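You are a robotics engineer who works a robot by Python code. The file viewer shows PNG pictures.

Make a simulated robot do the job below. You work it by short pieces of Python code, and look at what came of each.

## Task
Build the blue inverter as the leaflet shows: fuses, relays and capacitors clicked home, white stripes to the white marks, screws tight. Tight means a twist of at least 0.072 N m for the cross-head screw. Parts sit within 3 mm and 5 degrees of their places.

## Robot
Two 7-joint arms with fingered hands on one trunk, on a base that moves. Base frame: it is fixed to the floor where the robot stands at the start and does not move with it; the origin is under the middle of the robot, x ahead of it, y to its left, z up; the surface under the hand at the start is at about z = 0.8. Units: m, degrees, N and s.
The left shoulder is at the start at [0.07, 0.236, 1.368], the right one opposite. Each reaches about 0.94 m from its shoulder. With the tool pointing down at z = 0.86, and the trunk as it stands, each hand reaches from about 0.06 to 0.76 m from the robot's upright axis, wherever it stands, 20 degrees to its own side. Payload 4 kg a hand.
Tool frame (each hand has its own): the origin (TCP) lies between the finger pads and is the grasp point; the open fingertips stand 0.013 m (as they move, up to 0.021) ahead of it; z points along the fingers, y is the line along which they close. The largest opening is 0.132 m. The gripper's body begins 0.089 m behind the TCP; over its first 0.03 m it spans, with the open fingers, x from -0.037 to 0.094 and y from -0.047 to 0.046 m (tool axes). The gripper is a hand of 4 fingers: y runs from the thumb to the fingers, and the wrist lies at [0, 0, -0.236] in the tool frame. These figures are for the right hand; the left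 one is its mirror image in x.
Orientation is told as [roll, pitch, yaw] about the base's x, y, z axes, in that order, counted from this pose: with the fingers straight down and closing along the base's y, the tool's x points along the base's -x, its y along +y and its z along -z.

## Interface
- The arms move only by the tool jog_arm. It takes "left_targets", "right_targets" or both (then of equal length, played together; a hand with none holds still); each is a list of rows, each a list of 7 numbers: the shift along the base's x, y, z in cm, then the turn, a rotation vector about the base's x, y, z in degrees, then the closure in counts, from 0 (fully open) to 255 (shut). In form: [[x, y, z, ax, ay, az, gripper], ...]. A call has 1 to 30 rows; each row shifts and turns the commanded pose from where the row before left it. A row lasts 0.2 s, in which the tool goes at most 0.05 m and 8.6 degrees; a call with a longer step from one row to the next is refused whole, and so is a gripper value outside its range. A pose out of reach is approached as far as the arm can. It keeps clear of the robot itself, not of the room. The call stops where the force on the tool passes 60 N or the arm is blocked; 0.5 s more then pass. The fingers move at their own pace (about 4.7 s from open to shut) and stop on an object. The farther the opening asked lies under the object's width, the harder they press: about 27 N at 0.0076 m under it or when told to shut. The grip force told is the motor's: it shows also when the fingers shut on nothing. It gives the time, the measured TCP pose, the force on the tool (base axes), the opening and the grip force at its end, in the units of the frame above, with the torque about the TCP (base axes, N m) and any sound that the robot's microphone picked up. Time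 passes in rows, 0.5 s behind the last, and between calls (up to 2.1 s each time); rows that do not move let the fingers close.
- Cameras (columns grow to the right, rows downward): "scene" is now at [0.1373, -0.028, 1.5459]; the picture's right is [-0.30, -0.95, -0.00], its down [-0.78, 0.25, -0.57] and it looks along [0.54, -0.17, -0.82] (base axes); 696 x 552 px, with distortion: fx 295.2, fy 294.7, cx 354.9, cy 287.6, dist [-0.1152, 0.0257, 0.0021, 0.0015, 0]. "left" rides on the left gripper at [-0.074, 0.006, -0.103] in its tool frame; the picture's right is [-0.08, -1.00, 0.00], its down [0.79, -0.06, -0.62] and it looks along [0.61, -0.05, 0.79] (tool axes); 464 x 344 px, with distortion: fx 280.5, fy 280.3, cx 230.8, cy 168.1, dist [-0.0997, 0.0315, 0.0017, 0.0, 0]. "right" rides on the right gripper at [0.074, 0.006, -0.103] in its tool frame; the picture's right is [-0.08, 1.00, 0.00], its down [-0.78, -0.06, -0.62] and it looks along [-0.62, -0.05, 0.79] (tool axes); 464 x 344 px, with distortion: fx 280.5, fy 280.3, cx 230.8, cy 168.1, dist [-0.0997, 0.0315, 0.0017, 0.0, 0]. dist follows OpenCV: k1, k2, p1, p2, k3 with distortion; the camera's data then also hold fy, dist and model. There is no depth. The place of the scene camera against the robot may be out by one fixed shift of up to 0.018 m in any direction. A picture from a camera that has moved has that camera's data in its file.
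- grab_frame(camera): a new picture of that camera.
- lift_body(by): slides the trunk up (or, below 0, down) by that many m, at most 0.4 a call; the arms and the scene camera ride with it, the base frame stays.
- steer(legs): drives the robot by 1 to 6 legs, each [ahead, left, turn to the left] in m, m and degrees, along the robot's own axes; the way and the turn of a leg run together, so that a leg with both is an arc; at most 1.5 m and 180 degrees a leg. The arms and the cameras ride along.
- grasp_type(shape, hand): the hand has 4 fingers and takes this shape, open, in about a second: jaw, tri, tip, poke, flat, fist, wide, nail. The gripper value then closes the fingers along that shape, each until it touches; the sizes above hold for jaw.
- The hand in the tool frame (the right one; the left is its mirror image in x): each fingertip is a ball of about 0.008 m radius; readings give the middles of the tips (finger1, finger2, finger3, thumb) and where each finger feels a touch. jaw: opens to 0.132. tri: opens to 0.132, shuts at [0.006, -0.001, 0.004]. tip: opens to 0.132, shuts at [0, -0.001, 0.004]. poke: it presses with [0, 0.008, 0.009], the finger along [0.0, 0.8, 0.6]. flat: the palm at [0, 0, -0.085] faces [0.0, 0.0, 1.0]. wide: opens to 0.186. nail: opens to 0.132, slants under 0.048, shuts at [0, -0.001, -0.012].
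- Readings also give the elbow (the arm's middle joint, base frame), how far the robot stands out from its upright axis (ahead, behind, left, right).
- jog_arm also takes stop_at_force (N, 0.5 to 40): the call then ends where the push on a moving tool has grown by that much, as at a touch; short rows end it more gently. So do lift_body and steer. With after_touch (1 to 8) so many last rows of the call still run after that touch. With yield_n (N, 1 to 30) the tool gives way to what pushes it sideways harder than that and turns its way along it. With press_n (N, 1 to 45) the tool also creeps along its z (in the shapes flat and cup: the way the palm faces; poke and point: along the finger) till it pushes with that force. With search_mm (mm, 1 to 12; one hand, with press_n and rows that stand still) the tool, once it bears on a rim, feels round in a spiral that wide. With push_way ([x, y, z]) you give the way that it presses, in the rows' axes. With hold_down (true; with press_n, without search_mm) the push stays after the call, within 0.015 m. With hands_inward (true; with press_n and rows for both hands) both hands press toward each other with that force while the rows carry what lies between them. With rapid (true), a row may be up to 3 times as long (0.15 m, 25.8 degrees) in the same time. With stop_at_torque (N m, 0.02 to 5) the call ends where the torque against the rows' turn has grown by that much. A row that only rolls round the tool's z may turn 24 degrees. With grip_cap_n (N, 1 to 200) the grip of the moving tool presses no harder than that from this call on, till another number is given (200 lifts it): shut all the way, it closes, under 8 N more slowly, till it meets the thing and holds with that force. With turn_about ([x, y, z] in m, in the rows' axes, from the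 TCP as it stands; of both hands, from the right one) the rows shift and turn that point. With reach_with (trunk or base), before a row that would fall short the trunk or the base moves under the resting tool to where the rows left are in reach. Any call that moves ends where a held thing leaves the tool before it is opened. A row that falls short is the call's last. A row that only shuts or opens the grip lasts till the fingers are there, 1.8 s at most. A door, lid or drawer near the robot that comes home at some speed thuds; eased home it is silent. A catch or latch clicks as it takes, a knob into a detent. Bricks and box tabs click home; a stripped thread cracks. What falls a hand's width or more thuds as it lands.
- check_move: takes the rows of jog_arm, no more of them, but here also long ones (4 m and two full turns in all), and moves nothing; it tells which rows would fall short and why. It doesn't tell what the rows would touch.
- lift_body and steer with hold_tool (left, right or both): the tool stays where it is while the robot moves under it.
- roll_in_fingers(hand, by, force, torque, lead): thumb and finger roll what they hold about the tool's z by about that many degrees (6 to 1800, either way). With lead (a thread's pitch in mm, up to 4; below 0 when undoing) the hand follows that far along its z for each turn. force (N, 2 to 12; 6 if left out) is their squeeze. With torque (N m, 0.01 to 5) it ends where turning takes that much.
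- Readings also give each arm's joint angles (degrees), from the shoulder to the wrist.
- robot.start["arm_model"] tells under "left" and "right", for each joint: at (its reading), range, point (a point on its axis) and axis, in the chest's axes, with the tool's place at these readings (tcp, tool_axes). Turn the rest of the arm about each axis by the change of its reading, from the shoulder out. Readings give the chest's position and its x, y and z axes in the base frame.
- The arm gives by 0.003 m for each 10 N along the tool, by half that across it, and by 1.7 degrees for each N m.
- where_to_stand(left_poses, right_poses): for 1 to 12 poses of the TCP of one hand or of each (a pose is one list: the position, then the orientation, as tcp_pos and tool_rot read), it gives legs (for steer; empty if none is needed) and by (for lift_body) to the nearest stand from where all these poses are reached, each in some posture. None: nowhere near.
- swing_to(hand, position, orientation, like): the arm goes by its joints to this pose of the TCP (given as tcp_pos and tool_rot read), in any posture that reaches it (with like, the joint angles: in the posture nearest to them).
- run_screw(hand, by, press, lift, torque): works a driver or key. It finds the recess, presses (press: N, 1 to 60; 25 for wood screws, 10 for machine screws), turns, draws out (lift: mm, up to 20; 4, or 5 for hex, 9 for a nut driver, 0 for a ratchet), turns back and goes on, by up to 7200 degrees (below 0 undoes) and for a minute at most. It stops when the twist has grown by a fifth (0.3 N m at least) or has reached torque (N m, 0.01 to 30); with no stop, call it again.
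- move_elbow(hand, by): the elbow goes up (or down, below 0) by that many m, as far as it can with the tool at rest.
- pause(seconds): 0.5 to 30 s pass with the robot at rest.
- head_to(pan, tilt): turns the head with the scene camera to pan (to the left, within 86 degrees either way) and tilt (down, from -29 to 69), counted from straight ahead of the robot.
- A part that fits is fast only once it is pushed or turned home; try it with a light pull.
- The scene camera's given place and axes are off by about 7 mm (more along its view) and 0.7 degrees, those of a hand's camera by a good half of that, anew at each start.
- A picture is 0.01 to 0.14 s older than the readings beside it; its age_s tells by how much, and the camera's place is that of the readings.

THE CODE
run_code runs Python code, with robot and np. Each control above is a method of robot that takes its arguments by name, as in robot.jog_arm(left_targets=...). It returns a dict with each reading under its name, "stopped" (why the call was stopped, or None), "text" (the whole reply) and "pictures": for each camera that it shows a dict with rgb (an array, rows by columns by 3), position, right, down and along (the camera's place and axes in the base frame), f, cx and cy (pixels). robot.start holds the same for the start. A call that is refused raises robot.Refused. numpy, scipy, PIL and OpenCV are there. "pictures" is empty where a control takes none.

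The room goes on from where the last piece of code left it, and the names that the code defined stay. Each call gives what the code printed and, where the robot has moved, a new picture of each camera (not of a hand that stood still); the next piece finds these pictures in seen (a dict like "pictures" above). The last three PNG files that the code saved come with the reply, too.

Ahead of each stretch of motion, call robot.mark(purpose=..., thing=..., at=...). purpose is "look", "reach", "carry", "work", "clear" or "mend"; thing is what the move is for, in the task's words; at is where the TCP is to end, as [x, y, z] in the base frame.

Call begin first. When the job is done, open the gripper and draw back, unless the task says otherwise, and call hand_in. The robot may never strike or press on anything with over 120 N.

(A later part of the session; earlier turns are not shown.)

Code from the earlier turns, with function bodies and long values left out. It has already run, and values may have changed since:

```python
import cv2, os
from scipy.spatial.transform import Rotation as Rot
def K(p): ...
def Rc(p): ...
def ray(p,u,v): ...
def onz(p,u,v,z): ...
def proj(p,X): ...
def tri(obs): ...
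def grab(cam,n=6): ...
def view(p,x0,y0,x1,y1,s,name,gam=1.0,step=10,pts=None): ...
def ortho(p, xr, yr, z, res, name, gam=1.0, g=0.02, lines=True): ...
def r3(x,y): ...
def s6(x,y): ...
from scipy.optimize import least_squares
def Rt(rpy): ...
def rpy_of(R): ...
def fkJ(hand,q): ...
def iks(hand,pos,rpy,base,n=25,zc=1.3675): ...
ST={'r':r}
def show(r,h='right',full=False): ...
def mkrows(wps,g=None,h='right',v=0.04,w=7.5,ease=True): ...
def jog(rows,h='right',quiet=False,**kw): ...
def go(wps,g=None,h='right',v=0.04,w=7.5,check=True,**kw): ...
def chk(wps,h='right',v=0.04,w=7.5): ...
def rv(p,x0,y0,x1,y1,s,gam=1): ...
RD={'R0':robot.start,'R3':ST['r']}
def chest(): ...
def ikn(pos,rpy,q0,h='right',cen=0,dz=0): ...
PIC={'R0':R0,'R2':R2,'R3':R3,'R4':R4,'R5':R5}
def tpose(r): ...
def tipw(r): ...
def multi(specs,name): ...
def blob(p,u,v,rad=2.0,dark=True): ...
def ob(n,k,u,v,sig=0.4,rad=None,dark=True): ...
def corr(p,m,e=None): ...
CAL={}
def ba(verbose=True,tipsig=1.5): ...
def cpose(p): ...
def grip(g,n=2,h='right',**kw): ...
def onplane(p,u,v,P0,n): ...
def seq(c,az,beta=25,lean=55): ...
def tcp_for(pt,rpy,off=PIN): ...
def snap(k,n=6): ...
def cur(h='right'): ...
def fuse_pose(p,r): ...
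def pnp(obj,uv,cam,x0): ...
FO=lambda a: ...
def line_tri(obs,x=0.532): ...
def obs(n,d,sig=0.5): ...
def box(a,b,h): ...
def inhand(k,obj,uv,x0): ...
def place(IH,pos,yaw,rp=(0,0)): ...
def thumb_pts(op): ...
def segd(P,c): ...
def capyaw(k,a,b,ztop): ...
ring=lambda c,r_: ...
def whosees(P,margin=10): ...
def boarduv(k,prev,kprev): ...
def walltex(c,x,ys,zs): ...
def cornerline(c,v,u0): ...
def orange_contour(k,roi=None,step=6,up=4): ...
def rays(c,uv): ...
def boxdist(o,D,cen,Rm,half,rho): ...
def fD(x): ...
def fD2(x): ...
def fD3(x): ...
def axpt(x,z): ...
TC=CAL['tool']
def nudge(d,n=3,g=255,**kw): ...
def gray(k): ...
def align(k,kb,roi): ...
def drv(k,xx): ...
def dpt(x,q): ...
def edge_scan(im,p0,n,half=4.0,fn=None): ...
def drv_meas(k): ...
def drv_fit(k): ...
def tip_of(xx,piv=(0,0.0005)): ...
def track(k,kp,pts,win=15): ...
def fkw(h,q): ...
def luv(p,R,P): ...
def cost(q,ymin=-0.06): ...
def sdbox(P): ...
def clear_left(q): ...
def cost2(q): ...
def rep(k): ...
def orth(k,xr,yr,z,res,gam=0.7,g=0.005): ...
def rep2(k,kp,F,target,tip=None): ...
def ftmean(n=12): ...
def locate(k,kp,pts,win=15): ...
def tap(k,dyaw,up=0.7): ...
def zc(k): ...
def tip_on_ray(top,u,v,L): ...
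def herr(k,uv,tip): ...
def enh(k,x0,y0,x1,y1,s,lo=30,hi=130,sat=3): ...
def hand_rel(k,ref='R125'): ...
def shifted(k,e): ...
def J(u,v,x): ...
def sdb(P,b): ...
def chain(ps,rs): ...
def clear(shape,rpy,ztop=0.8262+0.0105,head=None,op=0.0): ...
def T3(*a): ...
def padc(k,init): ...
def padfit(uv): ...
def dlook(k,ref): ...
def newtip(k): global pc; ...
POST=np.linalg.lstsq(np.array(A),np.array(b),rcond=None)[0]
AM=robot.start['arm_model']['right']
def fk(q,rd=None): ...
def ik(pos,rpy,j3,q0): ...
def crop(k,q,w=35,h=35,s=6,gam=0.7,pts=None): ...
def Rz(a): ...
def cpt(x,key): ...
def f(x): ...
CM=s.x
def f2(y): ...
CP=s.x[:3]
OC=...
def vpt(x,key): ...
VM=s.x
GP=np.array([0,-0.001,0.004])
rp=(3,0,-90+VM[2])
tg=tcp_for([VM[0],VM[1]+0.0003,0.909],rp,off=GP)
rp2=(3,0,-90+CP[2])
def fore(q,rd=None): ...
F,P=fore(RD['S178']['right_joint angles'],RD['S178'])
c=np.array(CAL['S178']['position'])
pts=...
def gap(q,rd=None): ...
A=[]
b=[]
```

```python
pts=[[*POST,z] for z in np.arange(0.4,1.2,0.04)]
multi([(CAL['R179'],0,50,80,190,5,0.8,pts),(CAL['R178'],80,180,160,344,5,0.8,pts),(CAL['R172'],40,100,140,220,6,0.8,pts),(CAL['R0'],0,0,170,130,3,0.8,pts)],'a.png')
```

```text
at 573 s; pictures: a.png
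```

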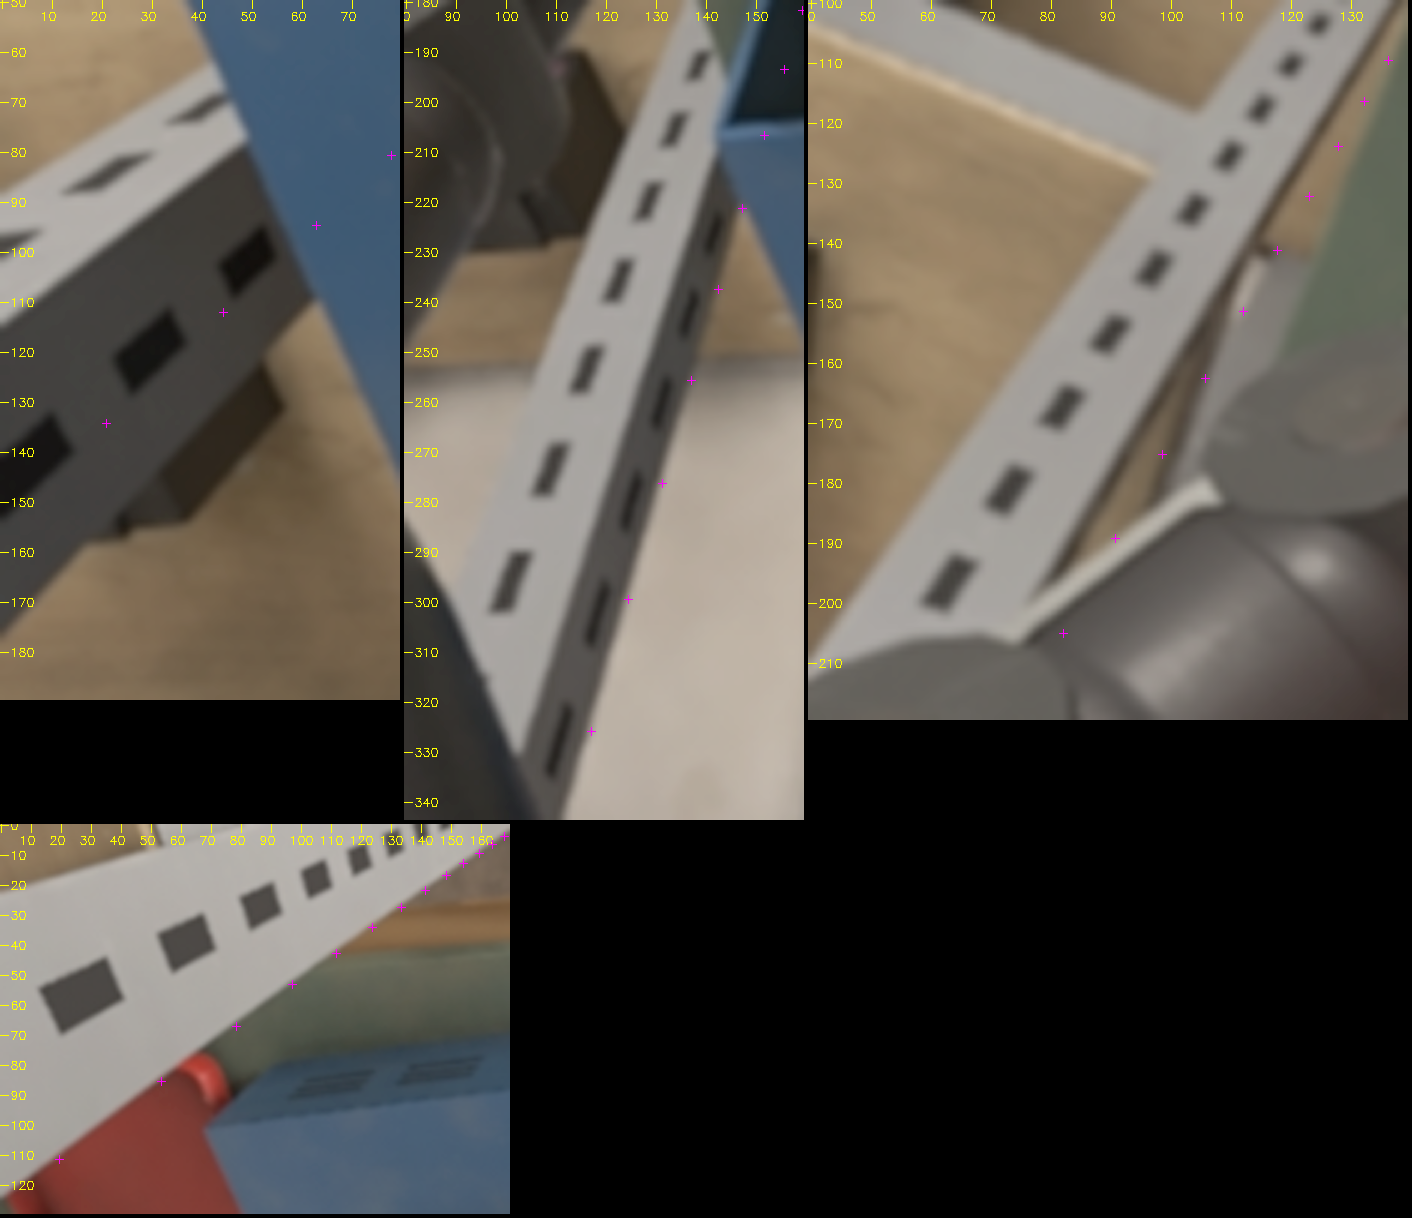

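```python
A=[];b=[]
for k,u,v in (('R0',80,66),('R0',10,118),('R172',77,197),('R172',113,137),('R179',0,114),('R179',49,77.5),('R178',141.5,210),('R178',103,329)):
    d=ray(CAL[k],u,v);n=np.array([-d[1],d[0]]);n/=np.linalg.norm(n);A.append(n);b.append(n@np.array(CAL[k]['position'])[:2])
POST=np.linalg.lstsq(np.array(A),np.array(b),rcond=None)[0];print(POST,(np.array(A)@POST-b).round(4))
q=ST['r']['right_joint angles'];print('now',gap(q),fk(q)[0],fk(q)[2][3:5])
for pos in ((0.571,-0.485,0.938),(0.572,-0.485,0.913),(0.582,-0.46,0.97),(0.60,-0.44,1.03)):
    for j3 in (-116,-100,-85,-70,-55,-40):
        q=ik(np.array(pos),(3 if pos[2]==0.938 else 4.5,0,-88),j3,[90+(j3+116)*-1.3,105,j3,90,-65,0,90]);print(pos,q.round(0),round(gap(q)),fk(q)[2][3].round(3))
P=fk(RD['S178']['right_joint angles'],RD['S178'])[2];pts=[]
for t in np.linspace(0.15,1,8):
    f_=P[3]+(P[4]-P[3])*t;n=np.cross(P[4]-P[3],f_-c);n/=np.linalg.norm(n);pts+=[f_,f_+n*0.04,f_-n*0.04]
view(CAL['S178'],420,100,696,260,5,'a.png',pts=pts)
```

```text
[ 0.3969 -0.4984] [-0.001  -0.0006  0.001   0.001  -0.0004 -0.0007 -0.0001 -0.    ]
now 2.165778701544267 [ 0.5676 -0.4851  0.9398] [[ 0.3159 -0.4343  1.4022]
 [ 0.5513 -0.4797  1.254 ]]
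(0.571, -0.485, 0.938) [  82.  107. -116.   86.  -53.    5.   88.] 3 [ 0.321 -0.434  1.404]
(0.571, -0.485, 0.938) [  55.  105. -100.   88.  -43.   10.   95.] 12 [ 0.346 -0.428  1.437]
(0.571, -0.485, 0.938) [ 31. 105. -85.  89. -34.  13. 100.] 21 [ 0.368 -0.42   1.46 ]
(0.571, -0.485, 0.938) [  6. 107. -70.  90. -23.  16. 107.] 38 [ 0.397 -0.407  1.48 ]
(0.571, -0.485, 0.938) [-28. 113. -55.  91.  -2.  18. 120.] 83 [ 0.455 -0.373  1.5  ]
(0.571, -0.485, 0.938) [-39. 114. -40.  86. -15.  24. 120.] 109 [ 0.478 -0.362  1.485]
(0.572, -0.485, 0.913) [  72.  104. -116.   85.  -42.    7.   92.] 8 [ 0.339 -0.431  1.412]
(0.572, -0.485, 0.913) [  48.  103. -100.   87.  -34.   11.   97.] 15 [ 0.361 -0.425  1.434]
(0.572, -0.485, 0.913) [ 26. 103. -85.  87. -27.  13. 102.] 24 [ 0.38  -0.419  1.449]
(0.572, -0.485, 0.913) [  3. 104. -70.  88. -19.  14. 108.] 37 [ 0.403 -0.409  1.462]
(0.572, -0.485, 0.913) [-24. 108. -55.  89.  -6.  16. 116.] 66 [ 0.44  -0.388  1.476]
(0.572, -0.485, 0.913) [-50. 115. -40.  86.   0.  20. 127.] 117 [ 0.494 -0.354  1.471]
(0.582, -0.46, 0.97) [  96.  112. -116.   91.  -65.   -3.   87.] 6 [ 0.295 -0.435  1.382]
(0.582, -0.46, 0.97) [  65.  109. -100.   94.  -51.    5.   95.] 13 [ 0.321 -0.432  1.437]
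(0.582, -0.46, 0.97) [ 39. 109. -85.  95. -40.  10. 101.] 22 [ 0.347 -0.423  1.472]
(0.582, -0.46, 0.97) [ 11. 111. -70.  97. -27.  13. 108.] 40 [ 0.384 -0.405  1.505]
(0.582, -0.46, 0.97) [-43. 126. -55.  97.  16.  15. 133.] 118 [ 0.508 -0.319  1.529]
(0.582, -0.46, 0.97) [-29. 116. -40.  91. -26.  22. 119.] 104 [ 0.468 -0.361  1.51 ]
(0.6, -0.44, 1.03) [ 123.  116. -116.   93.  -90.  -13.   88.] 14 [ 0.296 -0.427  1.327]
(0.6, -0.44, 1.03) [  87.  111. -100.   97.  -73.   -1.   93.] 13 [ 0.301 -0.436  1.407]
(0.6, -0.44, 1.03) [ 59. 111. -85.  99. -60.   6.  98.] 18 [ 0.316 -0.43   1.458]
(0.6, -0.44, 1.03) [ 29. 114. -70. 101. -45.  13. 105.] 35 [ 0.346 -0.413  1.512]
(0.6, -0.44, 1.03) [-18. 127. -55. 103. -10.  20. 125.] 117 [ 0.449 -0.338  1.58 ]
(0.6, -0.44, 1.03) [-13. 117. -40.  95. -44.  22. 114.] 85 [ 0.437 -0.37   1.536]
at 573 s; pictures: a.png
```

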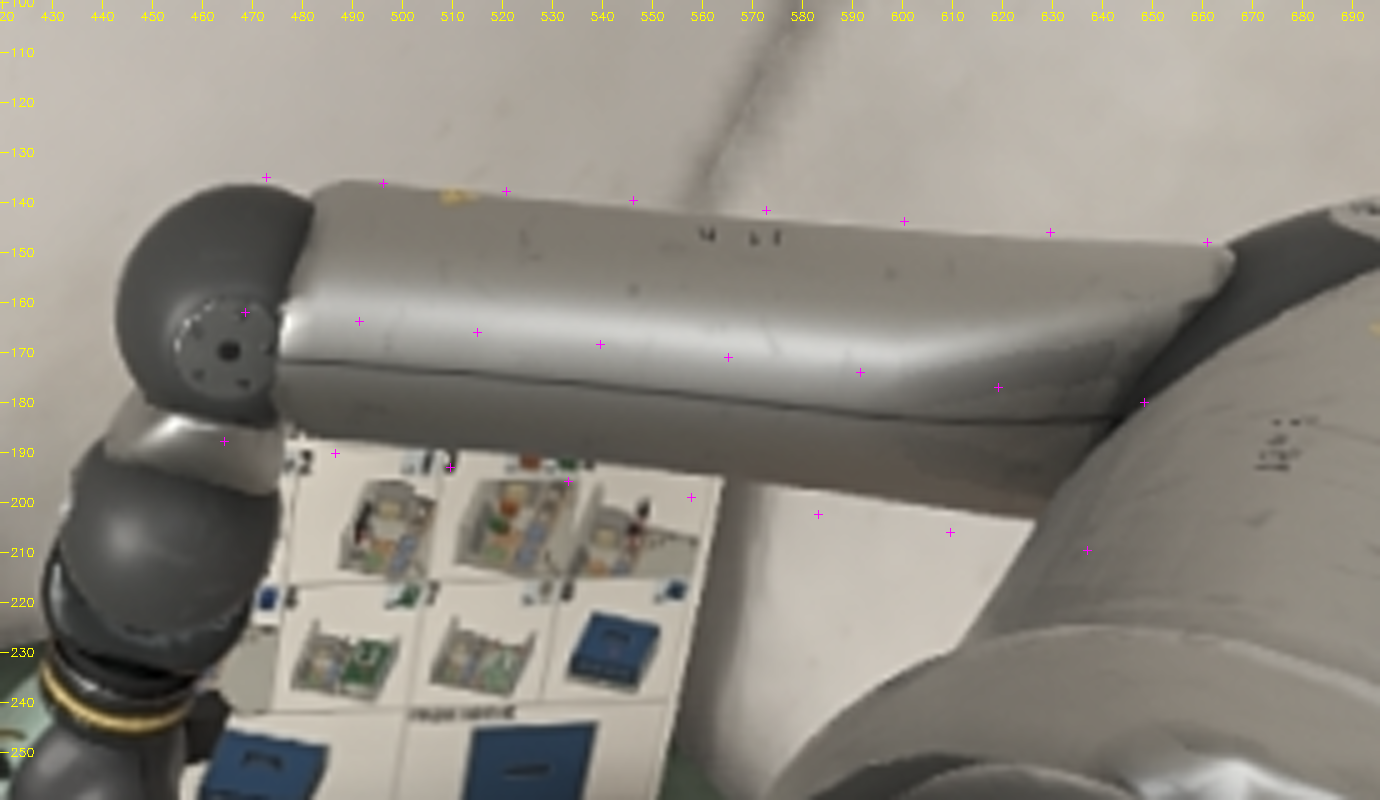

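```python
r=show(robot.move_elbow(hand='right',by=0.05));print('gap',gap(r['right_joint angles'])+9)
GP=np.array([0,-0.0018,0.004]);rp=(5,0,-90+VM[2]);tg=tcp_for([VM[0]+0.0002,VM[1]+0.0005,0.909],rp,off=GP);print(tg)
go([(tg,rp)],g=195,v=0.01,stop_at_force=4)
snap('R180',10);print('gap',gap(ST['r']['right_joint angles'])+9)
pts=[vpt(VM,k) for k in OC]
view(CAL['R180'],0,0,464,344,3,'a.png',gam=0.7,step=20,pts=pts)
```

```text
time: 574.5 | tcp_pos: [0.5707, -0.4846, 0.9381] | tool_rot: [3.0, -0.2, -88.3] | force: [-0.1, -0.6, -0.6] | ft_torque: [0.0, 0.0, 0.01] | opening: 0.0472 | grip_force: 0.1 | joint angles: [49.9, 105.5, -97.1, 88.8, -41.0, 10.3, 96.1] | elbow: [0.3478, -0.425, 1.4459] | chest position: [0.1342, 0.109, 1.4077] | STOP: None
gap 21.175658450055472
[ 0.5722 -0.4846  0.9131]
time: 576.1 | tcp_pos: [0.5711, -0.4866, 0.9122] | tool_rot: [4.8, -0.2, -88.3] | force: [0.2, -0.6, 0.2] | ft_torque: [-0.01, -0.01, 0.02] | opening: 0.0301 | grip_force: 0.2 | joint angles: [49.4, 103.3, -101.7, 87.3, -33.8, 9.9, 97.3] | elbow: [0.3565, -0.4249, 1.435] | right joints allow a turn about the tool's z of: [80.0, -280.0] | chest position: [0.1341, 0.1087, 1.4077] | STOP: None
R180 pose [ 0.5715 -0.4865  0.9121] [  4.83  -0.15 -88.24] cam-tcp [ 2.7  0.5 -0.9]
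gap 21.70258980545122
at 576 s; pictures: scene, right, a.png
```

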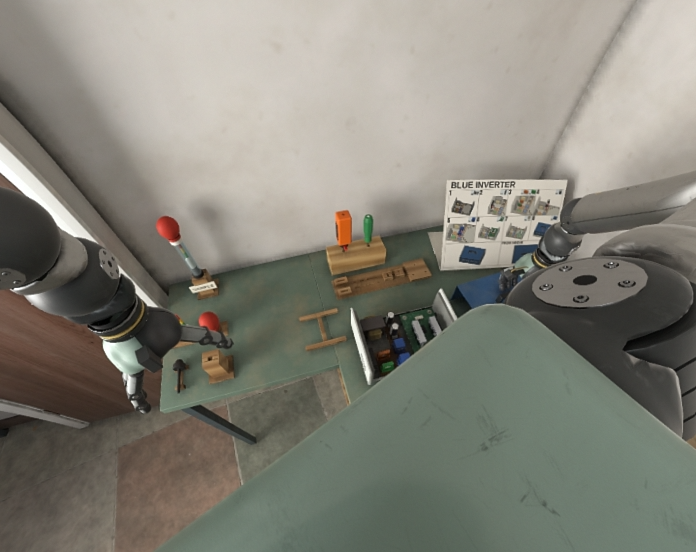

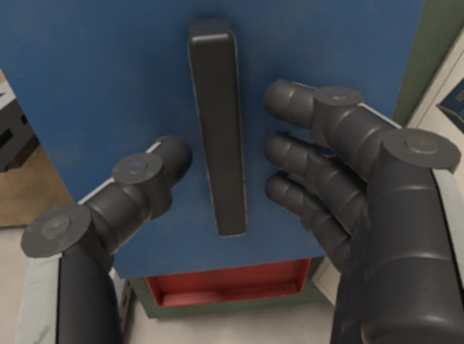

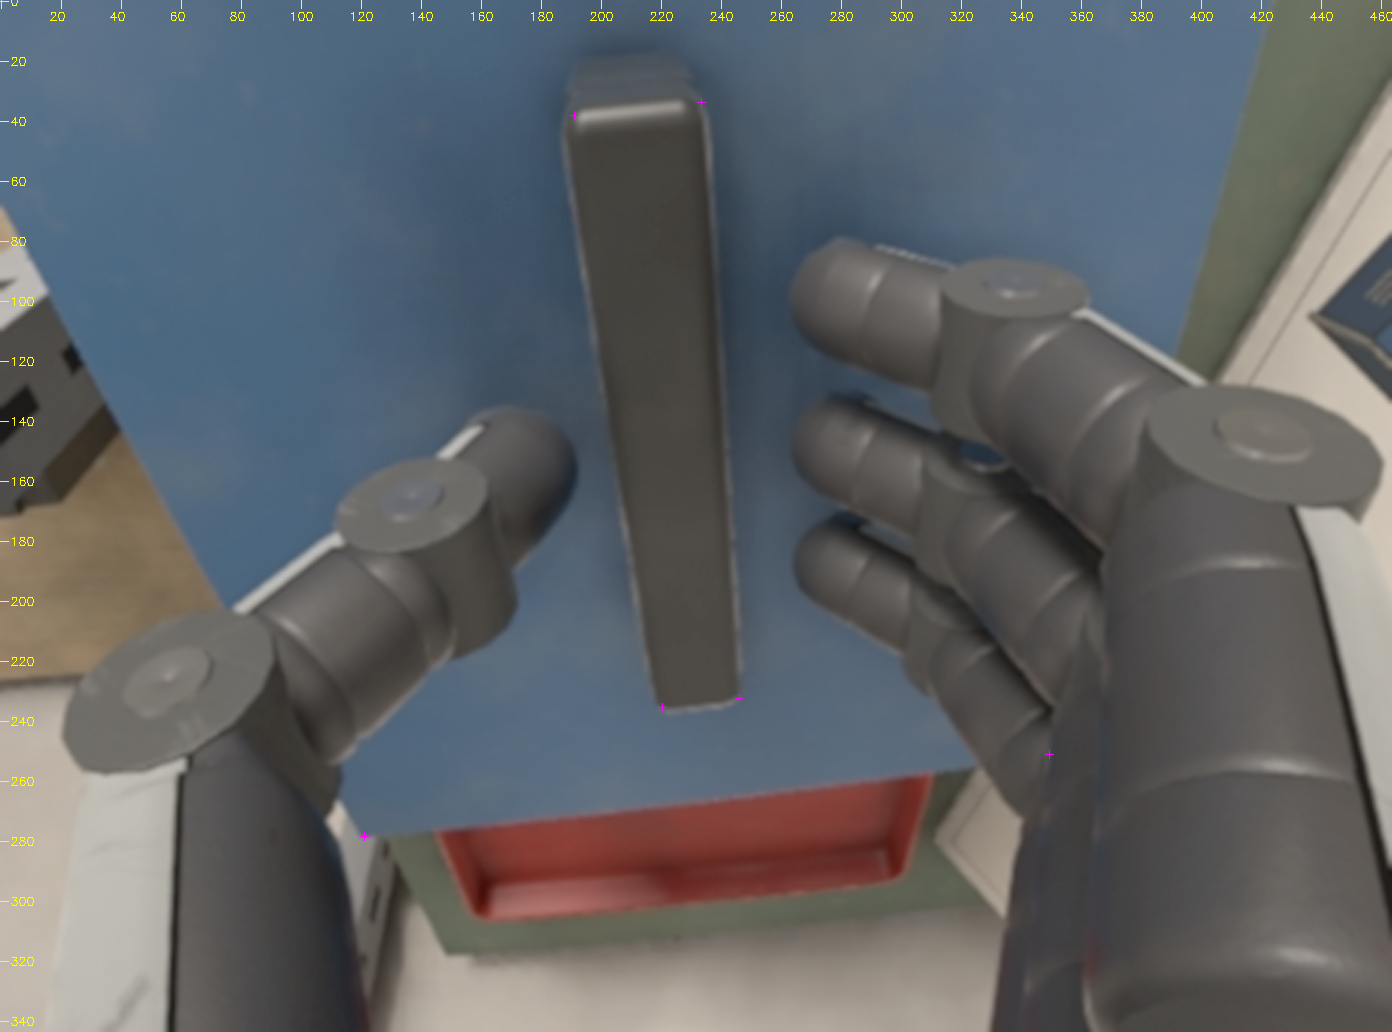

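```python
from scipy.ndimage import gaussian_filter1d
def edgepts(k,uv,nrm,rng=5):
    im=PIC[k]['rgb'].astype(np.float32);o=np.linspace(-rng,rng,int(rng*10)+1);out=[]
    for q,n in zip(uv,nrm):
        t=np.array([-n[1],n[0]]);pr=0
        for s_ in(-2,-1,0,1,2):
            xy=(q+t*s_+o[:,None]*n).astype(np.float32);pr=pr+cv2.remap(im,xy[None,:,0],xy[None,:,1],cv2.INTER_CUBIC)[0]/5
        c=(pr[:,2]-pr[:,0]);w=np.abs(gaussian_filter1d(c,4,order=1))**4;out.append(q+n*(w@o)/w.sum())
    return np.array(out)
a_,b_,zt=VM[3],VM[4],VM[5]
EDG=[(np.array([[-a_,y,0] for y in np.linspace(0.012,-0.05,10)]),[0,1,0]),(np.array([[a_,y,0] for y in np.linspace(0.04,-0.018,10)]),[0,1,0]),(np.array([[x,-b_,0] for x in np.linspace(-0.07,0.05,16)]),[1,0,0])]
HP=np.array([[0,0.0489,0.032],[0,-0.0489,0.032]])
def covfit(k,x0,ref=None,rng=5):
    x=np.array(x0,float);T=lambda x,P:x[:3]+Rot.from_rotvec(x[3:]).apply(P@RC0.T)
    for it in range(3):
        M=[]
        for P,t in EDG:
            uv=proj(TC,T(x,P));d=proj(TC,T(x,P+np.array(t)*0.001))-uv;d/=np.linalg.norm(d,axis=1)[:,None];n=np.c_[-d[:,1],d[:,0]];M.append((P,n,edgepts(k,uv,n,rng if it==0 else 4)))
        hu=proj(TC,T(x,HP));hm=[]
        for i in range(2):
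            g0=cv2.getRectSubPix(gray('R180').astype(np.float32),(61,31) if i==0 else (35,17),tuple(map(float,HU0[i])));sz=(g0.shape[1]+20,g0.shape[0]+20);g1=cv2.getRectSubPix(gray(k).astype(np.float32),sz,tuple(map(float,hu[i])))
            sc=cv2.resize(cv2.matchTemplate(g1,g0,cv2.TM_CCOEFF_NORMED),None,fx=10,fy=10,interpolation=cv2.INTER_LANCZOS4);j=np.unravel_index(sc.argmax(),sc.shape);hm.append(hu[i]+(np.array(j[::-1])+.5)/10-.5-10)
        hm=np.array(hm)
        f=lambda x:np.r_[np.concatenate([((proj(TC,T(x,P))-m)*n).sum(1) for P,n,m in M]),2*(proj(TC,T(x,HP))-hm).ravel()]
        if ref is None: return f(x)
        s=least_squares(lambda x:f(x)-ref,x,x_scale=[.001]*3+[.01]*3,loss='soft_l1',f_scale=0.5);x=s.x
    print(k,'cover in tool',(x[:3]*1000).round(1),np.degrees(x[3:]).round(2),'res',np.abs(s.fun).mean().round(2),np.abs(s.fun).max().round(2));return x
p,R=cpose(PIC['R180']);RC0=R.T@Rz(VM[2]);XC0=np.r_[R.T@(np.array([VM[0],VM[1],zt])-p),0,0,0]
HU0=proj(TC,XC0[:3]+HP@RC0.T);REF=covfit('R180',XC0);print(REF.round(1),HU0)
r=jog([[-0.06,0.08,0.03,0,0,0,215]],quiet=True);r=grip(255,2,grip_cap_n=200);print(r['right_fingertips'])
snap('R181',10);xc=covfit('R181',XC0,REF,8)
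view(CAL['R181'],0,0,464,344,2,'a.png',gam=0.7,step=20,pts=pts)
```

```text
[ 2.3  2.4  2.1  1.9  1.8  1.7  1.7  1.6  1.2  0.7 -0.5 -0.6 -0.6 -0.7
 -0.6 -0.5 -0.6 -0.5 -2.3  0.3 -0.3 -0.3 -0.3 -0.2 -0.3 -0.4 -0.3 -0.3
 -0.3 -0.3 -0.3 -0.3 -0.3 -0.2 -0.4 -0.5  0.1 -0.1 -0.1  0.1] [[212.1132  36.091 ]
 [233.0984 233.9021]]
time: 578.7 | tcp_pos: [0.5707, -0.4843, 0.9128] | tool_rot: [4.8, -0.3, -88.4] | force: [-0.9, -0.4, -0.1] | mean force: [0.22, -0.03, 0.11] | ft_torque: [0.01, 0.0, -0.01] | opening: 0.014 | grip_force: 27.0 | touch: [[0.0234, 0.0071, 0.0036], [0.0002, 0.007, 0.0052], [-0.0228, 0.0074, 0.004], [0.0005, -0.0091, 0.0031]] | joint angles: [49.4, 103.5, -101.7, 87.7, -33.8, 9.6, 97.5] | elbow: [0.3538, -0.4247, 1.4372] | right joints allow a turn about the tool's z of: [80.0, -280.0] | chest position: [0.1341, 0.1085, 1.4076] | STOP: None
[[0.0222, 0.0129, 0.0051], [0.0003, 0.0126, 0.0048], [-0.0232, 0.013, 0.004], [-0.0005, -0.015, 0.0025]]
R181 pose [ 0.571  -0.4846  0.9126] [  4.77  -0.27 -88.35] cam-tcp [ 1.7 -2.2 -1.1]
R181 cover in tool [ 0.5 -2.5 29.6] [ 0.    0.06 -0.1 ] res 0.31 3.72
at 579 s; pictures: scene, right, a.png
```

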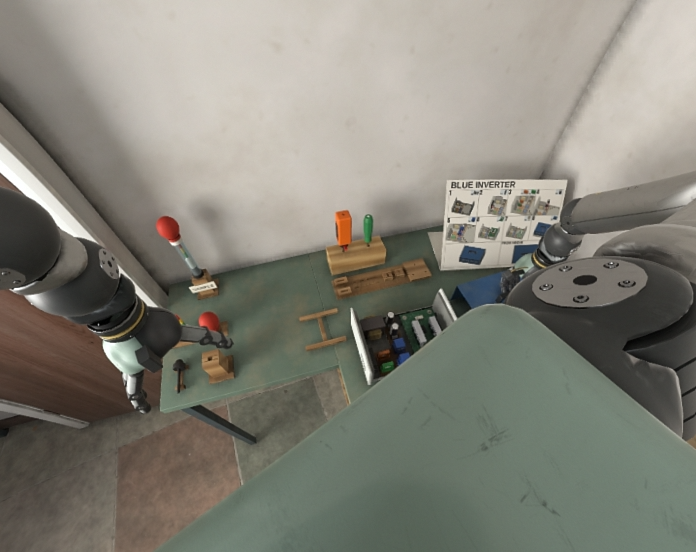

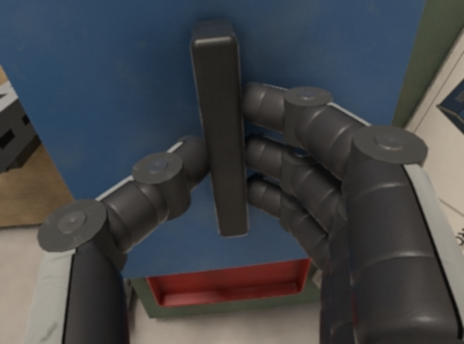

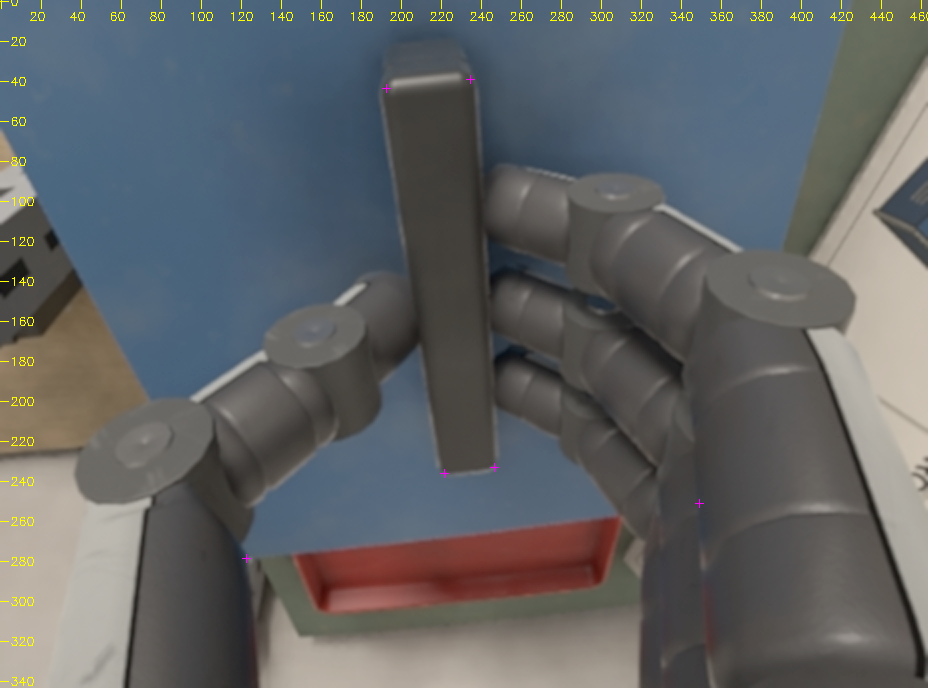

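```python
EDG[1]=(np.array([[a_,y,0] for y in np.linspace(0.045,-0.002,10)]),[0,1,0]);EDG[0]=(np.array([[-a_,y,0] for y in np.linspace(0.012,-0.042,10)]),[0,1,0]);REF=covfit('R180',XC0);xc=covfit('R181',xc,REF)
robot.mark(purpose='carry',thing='blue cover',at=[0.568,-0.151,0.926])
p,R=cur()
go([(p+[0,0.002,0.02],None),(p+[0.008,0.022,0.065],None),(p+[0.014,0.036,0.122],None)],v=0.018)
print('gap',gap(ST['r']['right_joint angles'])+9)
def cov(k,rng=5):
    global xc
    snap(k,10);xc=covfit(k,xc,REF,rng);p,R=cpose(PIC[k]);Rw=R@Rot.from_rotvec(xc[3:]).as_matrix()@RC0;cw=p+R@xc[:3];bw=cw+Rw@[0,0,-0.0817]
    e=Rot.from_matrix(Rw).as_euler('xyz',degrees=True);print('cover top',cw.round(4),'bottom',bw.round(4),'rpy',e.round(2),'| in case: bottom',(Rz(-CP[2])@(bw-np.r_[CP[:2],0]))[:2].round(4),'yaw',round(e[2]-CP[2],2));return cw,Rw
cw,Rw=cov('R182',9)
def outline(cw,Rw): return [cw+Rw@P_ for P,t in EDG for P_ in P]+[cw+Rw@h for h in HP]
view(CAL['R182'],0,0,464,344,2,'a.png',gam=0.7,step=20,pts=outline(cw,Rw))
```

```text
R181 cover in tool [ 0.5 -2.5 29.5] [-0.01  0.07 -0.11] res 0.11 2.22
time: 581.1 | tcp_pos: [0.5865, -0.4493, 1.0353] | tool_rot: [4.8, -0.2, -88.3] | force: [-0.7, 0.4, -5.6] | ft_torque: [-0.02, -0.01, -0.02] | opening: 0.0136 | grip_force: 26.6 | touch: [[0.0228, 0.0074, 0.0041], [-0.0001, 0.0071, 0.0034], [-0.0225, 0.007, 0.0044], [0.0011, -0.0095, 0.0028]] | joint angles: [50.5, 114.9, -81.8, 101.6, -54.3, 8.7, 99.7] | elbow: [0.3091, -0.4245, 1.4849] | right joints allow a turn about the tool's z of: [70.0, -320.0] | chest position: [0.1359, 0.1083, 1.4075] | STOP: None
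gap 29.906539001608255
R182 pose [ 0.5868 -0.4492  1.0352] [  4.82  -0.17 -88.31] cam-tcp [ 2.3  0.6 -0.7]
R182 cover in tool [ 0.8 -3.1 30. ] [ 1.01  0.63 -0.25] res 0.31 3.09
cover top [ 0.5863 -0.4485  1.0051] bottom [ 0.5848 -0.4477  0.9234] rpy [0.6  1.01 1.88] | in case: bottom [ 0.0343 -0.2948] yaw 5.13
at 581 s; pictures: scene, right, a.png
```

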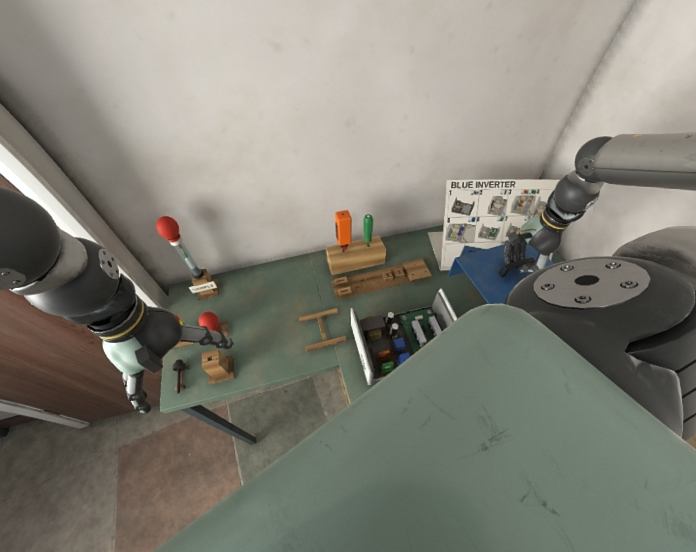

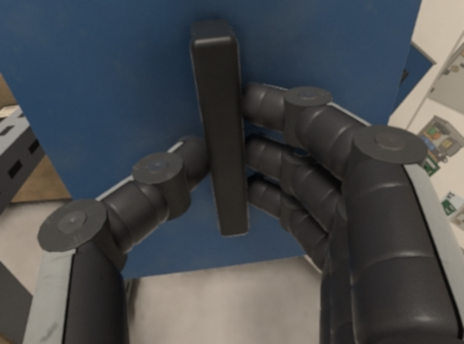

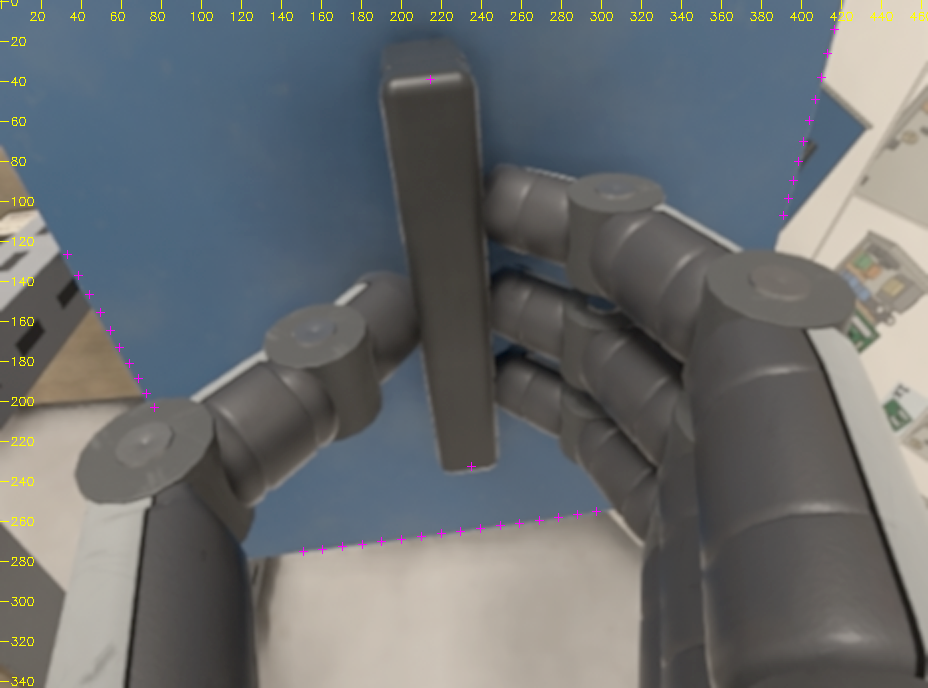

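```python
def hand_for(zb,dxy=(0,0),dyaw=0):
    Rh=Rz(CP[2]+dyaw)@(Rot.from_rotvec(xc[3:]).as_matrix()@RC0).T;return np.r_[CP[:2]+dxy,zb+0.0817]-Rh@xc[:3],Rh
tg,Rh=hand_for(0.912);print(tg,rpy_of(Rh))
go([((0.578,-0.31,1.037),Rh),(tg+[0.001,-0.015,0.011],Rh),(tg,Rh)],v=0.028,w=4)
cw,Rw=cov('R183');snap('S183',12);snap('L183',12)
view(CAL['R183'],0,0,464,344,2,'a.png',gam=0.7,step=20,pts=outline(cw,Rw))
CMn=np.r_[CP,CM[3:]]
def allpts(cw,Rw): return [cw+Rw@[sx*a_,sy*b_,z] for sx in(1,-1) for sy in(1,-1) for z in(0,-0.0817)]+[cpt(CMn,('P',sx,sy)) for sx in(1,-1) for sy in(1,-1)]
multi([(CAL['S183'],335,265,475,395,6,0.7,allpts(cw,Rw)),(CAL['L183'],370,20,464,200,6,0.7,allpts(cw,Rw))],'b.png')
```

```text
[ 0.5673 -0.1519  1.0238] [  5.8367  -0.7609 -93.4454]
time: 584.0 | tcp_pos: [0.5661, -0.1521, 1.023] | tool_rot: [5.9, -0.4, -93.6] | force: [-0.8, -0.6, -6.8] | ft_torque: [-0.04, 0.01, 0.0] | opening: 0.0133 | grip_force: 26.8 | touch: [[0.0231, 0.007, 0.0041], [-0.0008, 0.0072, 0.0051], [-0.0239, 0.007, 0.004], [-0.0001, -0.0087, 0.0032]] | joint angles: [50.3, 89.5, -67.0, 137.6, -77.1, -18.4, 160.0] | elbow: [0.4268, -0.399, 1.3958] | right joints allow a turn about the tool's z of: [10.0, -330.0] | chest position: [0.1355, 0.1091, 1.4074] | STOP: None
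R183 pose [ 0.5664 -0.1522  1.023 ] [  5.9   -0.41 -93.56] cam-tcp [ 2.1 -0.6 -0.3]
R183 cover in tool [ 0.5 -3.2 29.9] [ 0.87 -0.02  0.  ] res 0.23 3.54
cover top [ 0.5663 -0.1519  0.9929] bottom [ 0.5666 -0.1523  0.9112] rpy [-0.28 -0.21 -3.68] | in case: bottom [-0.0006 -0.0009] yaw -0.43
at 584 s; pictures: scene, right, a.png, b.png
```

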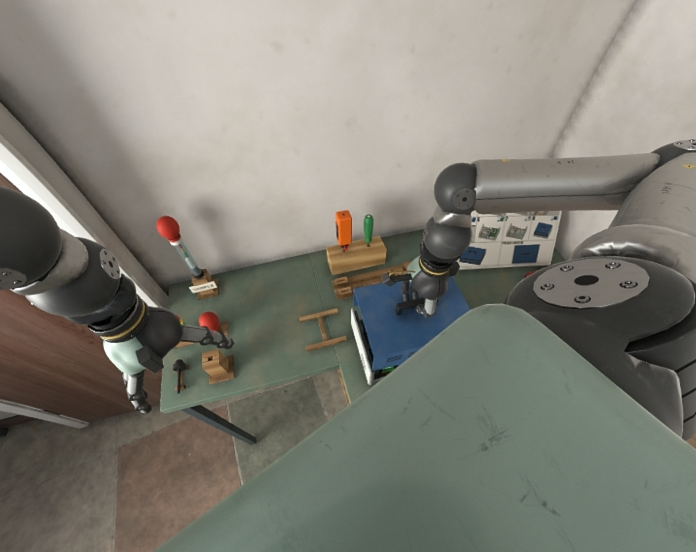

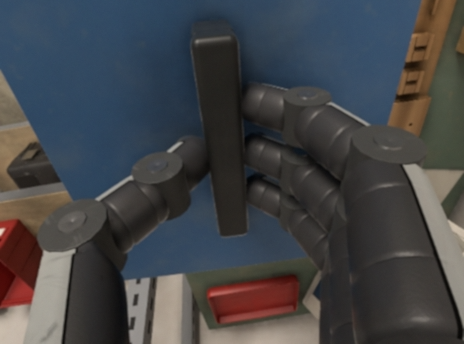

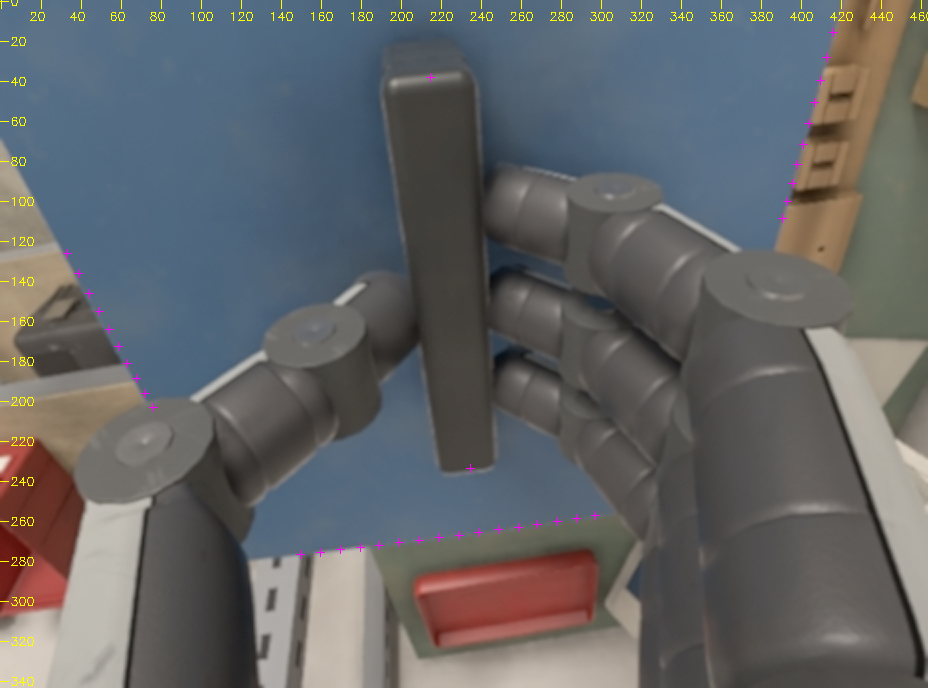

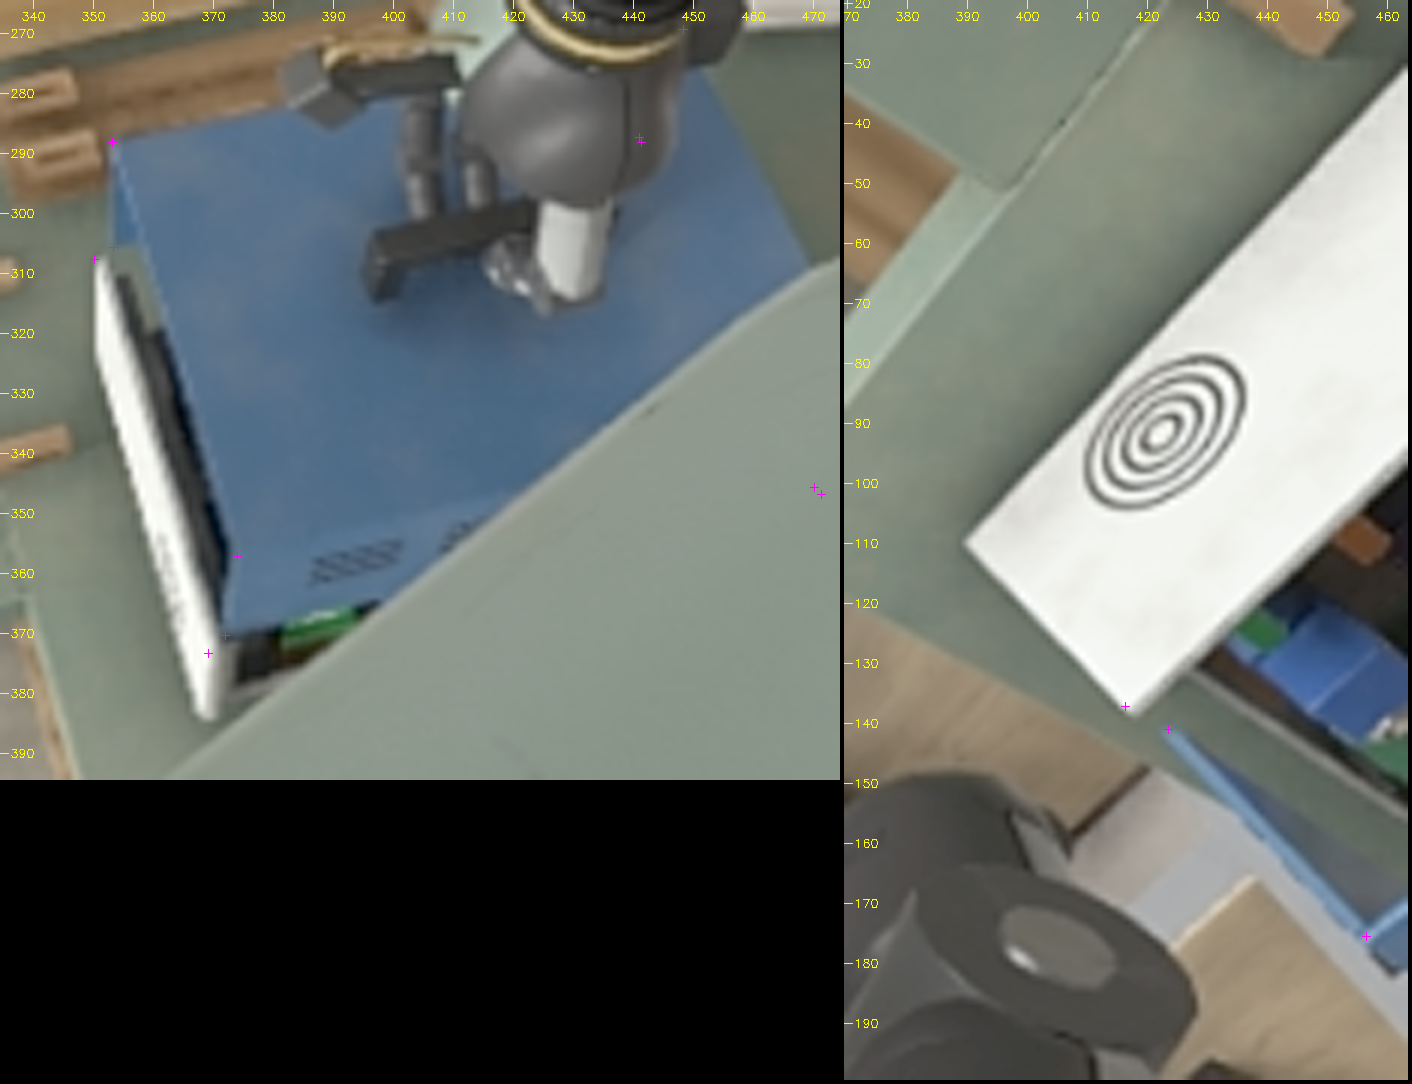

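```python
rows=[[0.04,0.05,-0.25,0.1,0.08,0.2,255],[0.03,0.04,-0.4,0.1,0.07,0.15,255]]+[[0,0,-0.3,0,0,0,255]]*7+[[0,0,-0.5,0,0,0,255]]*4
r=jog(rows,stop_at_force=4)
cw,Rw=cov('R184');snap('S184',12);snap('L184',12)
multi([(CAL['S184'],335,265,475,395,6,0.7,allpts(cw,Rw)),(CAL['L184'],370,20,464,200,6,0.7,allpts(cw,Rw))],'b.png')
```

```text
time: 585.8 | tcp_pos: [0.5682, -0.1503, 1.0087] | tool_rot: [5.8, -0.4, -93.0] | force: [0.8, -0.5, -5.6] | ft_torque: [-0.05, 0.04, 0.0] | opening: 0.0133 | grip_force: 26.9 | touch: [[0.0229, 0.0067, 0.0046], [0.0002, 0.0075, 0.0063], [-0.0231, 0.0067, 0.0039], [-0.0006, -0.0086, 0.0024]] | joint angles: [48.5, 88.6, -68.2, 135.8, -74.7, -20.3, 157.7] | elbow: [0.4335, -0.3976, 1.3923] | right joints allow a turn about the tool's z of: [10.0, -330.0] | chest position: [0.1354, 0.1096, 1.4074] | stopped in row 7 (right hand): the force on the tool changed by as much as was asked; the commanded pose now lies on the row's line, as far along as the tool got | STOP: stopped in row 7 (right hand): the force on the tool changed by as much as was asked; the commanded pose now lies on the row's line, as far along as the tool got
R184 pose [ 0.5684 -0.1502  1.0086] [  5.82  -0.38 -92.95] cam-tcp [ 1.3  0.4 -0.8]
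R184 cover in tool [ 0.4 -3.1 29.9] [ 0.76 -0.29  0.01] res 0.2 2.75
cover top [ 0.5683 -0.1501  0.9786] bottom [ 0.5686 -0.1508  0.8969] rpy [-0.51 -0.23 -3.11] | in case: bottom [0.0013 0.0007] yaw 0.15
at 586 s; pictures: scene, right, b.png
```

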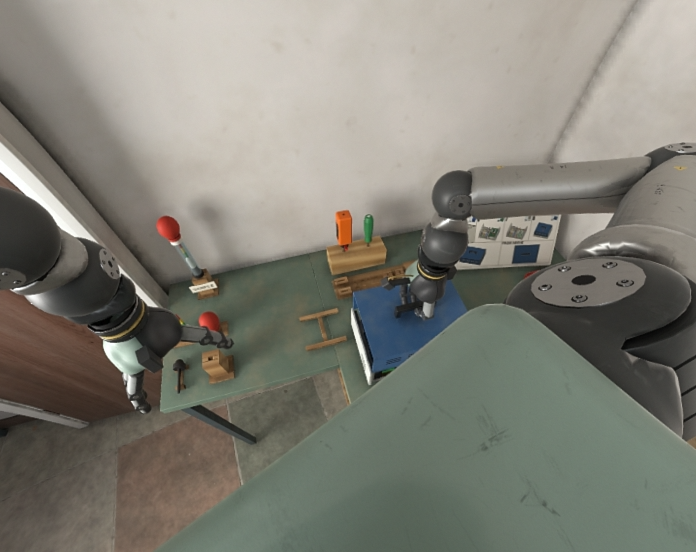

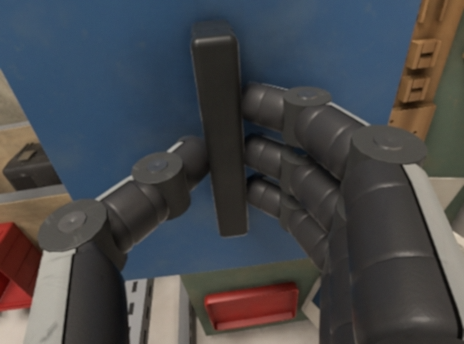

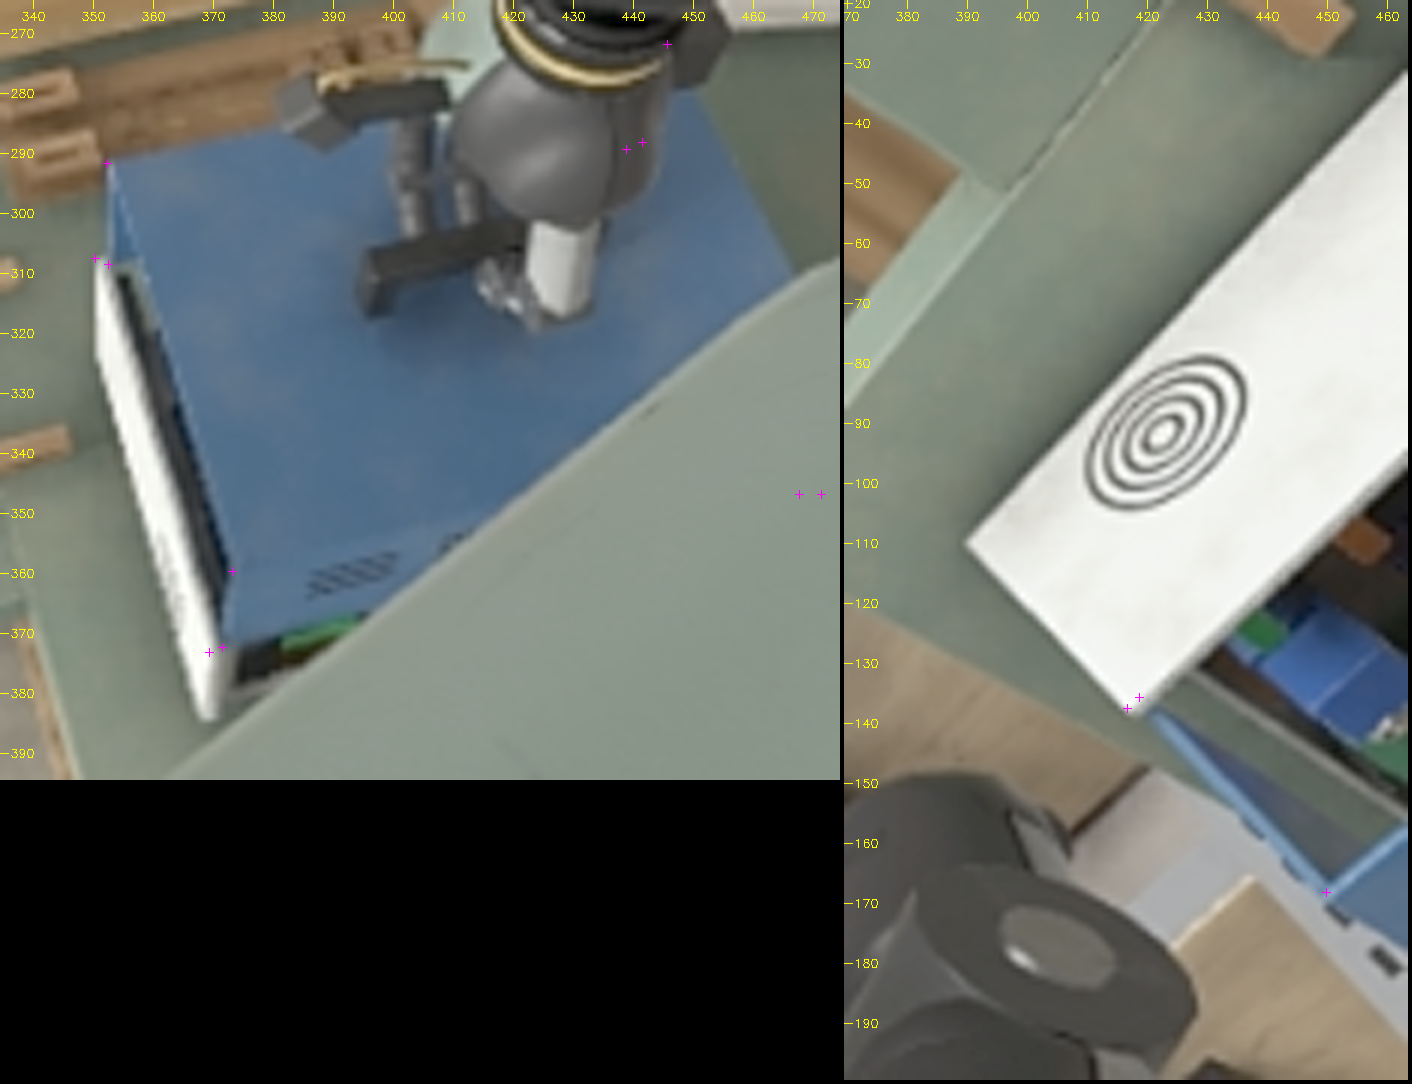

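```python
rows=[[-0.06,-0.02,0,0.2,0.05,-0.05,255],[-0.04,-0.02,-0.1,0.2,0.05,-0.05,255]]+[[0,0,-0.15,0,0,0,255]]*3+[[0,0,0,0,0,0,255]]*3
r=jog(rows,stop_at_force=9)
cw,Rw=cov('R185')
```

```text
time: 587.6 | tcp_pos: [0.5646, -0.151, 1.0036] | tool_rot: [5.8, 0.1, -92.9] | force: [-0.2, -0.8, -6.6] | mean force: [-0.35, -0.55, -5.86] | ft_torque: [-0.07, -0.01, -0.01] | opening: 0.0133 | grip_force: 27.6 | touch: [[0.0229, 0.0076, 0.0038], [0.0004, 0.0077, 0.0045], [-0.0237, 0.0066, 0.0042], [0.0006, -0.0091, 0.0027]] | joint angles: [47.7, 88.9, -68.8, 135.4, -72.9, -20.9, 156.7] | elbow: [0.4257, -0.3982, 1.3931] | right joints allow a turn about the tool's z of: [10.0, -320.0] | chest position: [0.1352, 0.109, 1.4074] | STOP: None
R185 pose [ 0.5651 -0.1509  1.0034] [  5.81   0.13 -92.94] cam-tcp [ 3.5  0.4 -1. ]
R185 cover in tool [ 0.2 -3.2 29.9] [ 0.84 -0.53 -0.06] res 0.21 3.1
cover top [ 0.565  -0.1506  0.9734] bottom [ 0.5652 -0.151   0.8917] rpy [-0.26 -0.14 -3.04] | in case: bottom [-0.0022  0.0003] yaw 0.21
at 588 s; pictures: scene, right
```

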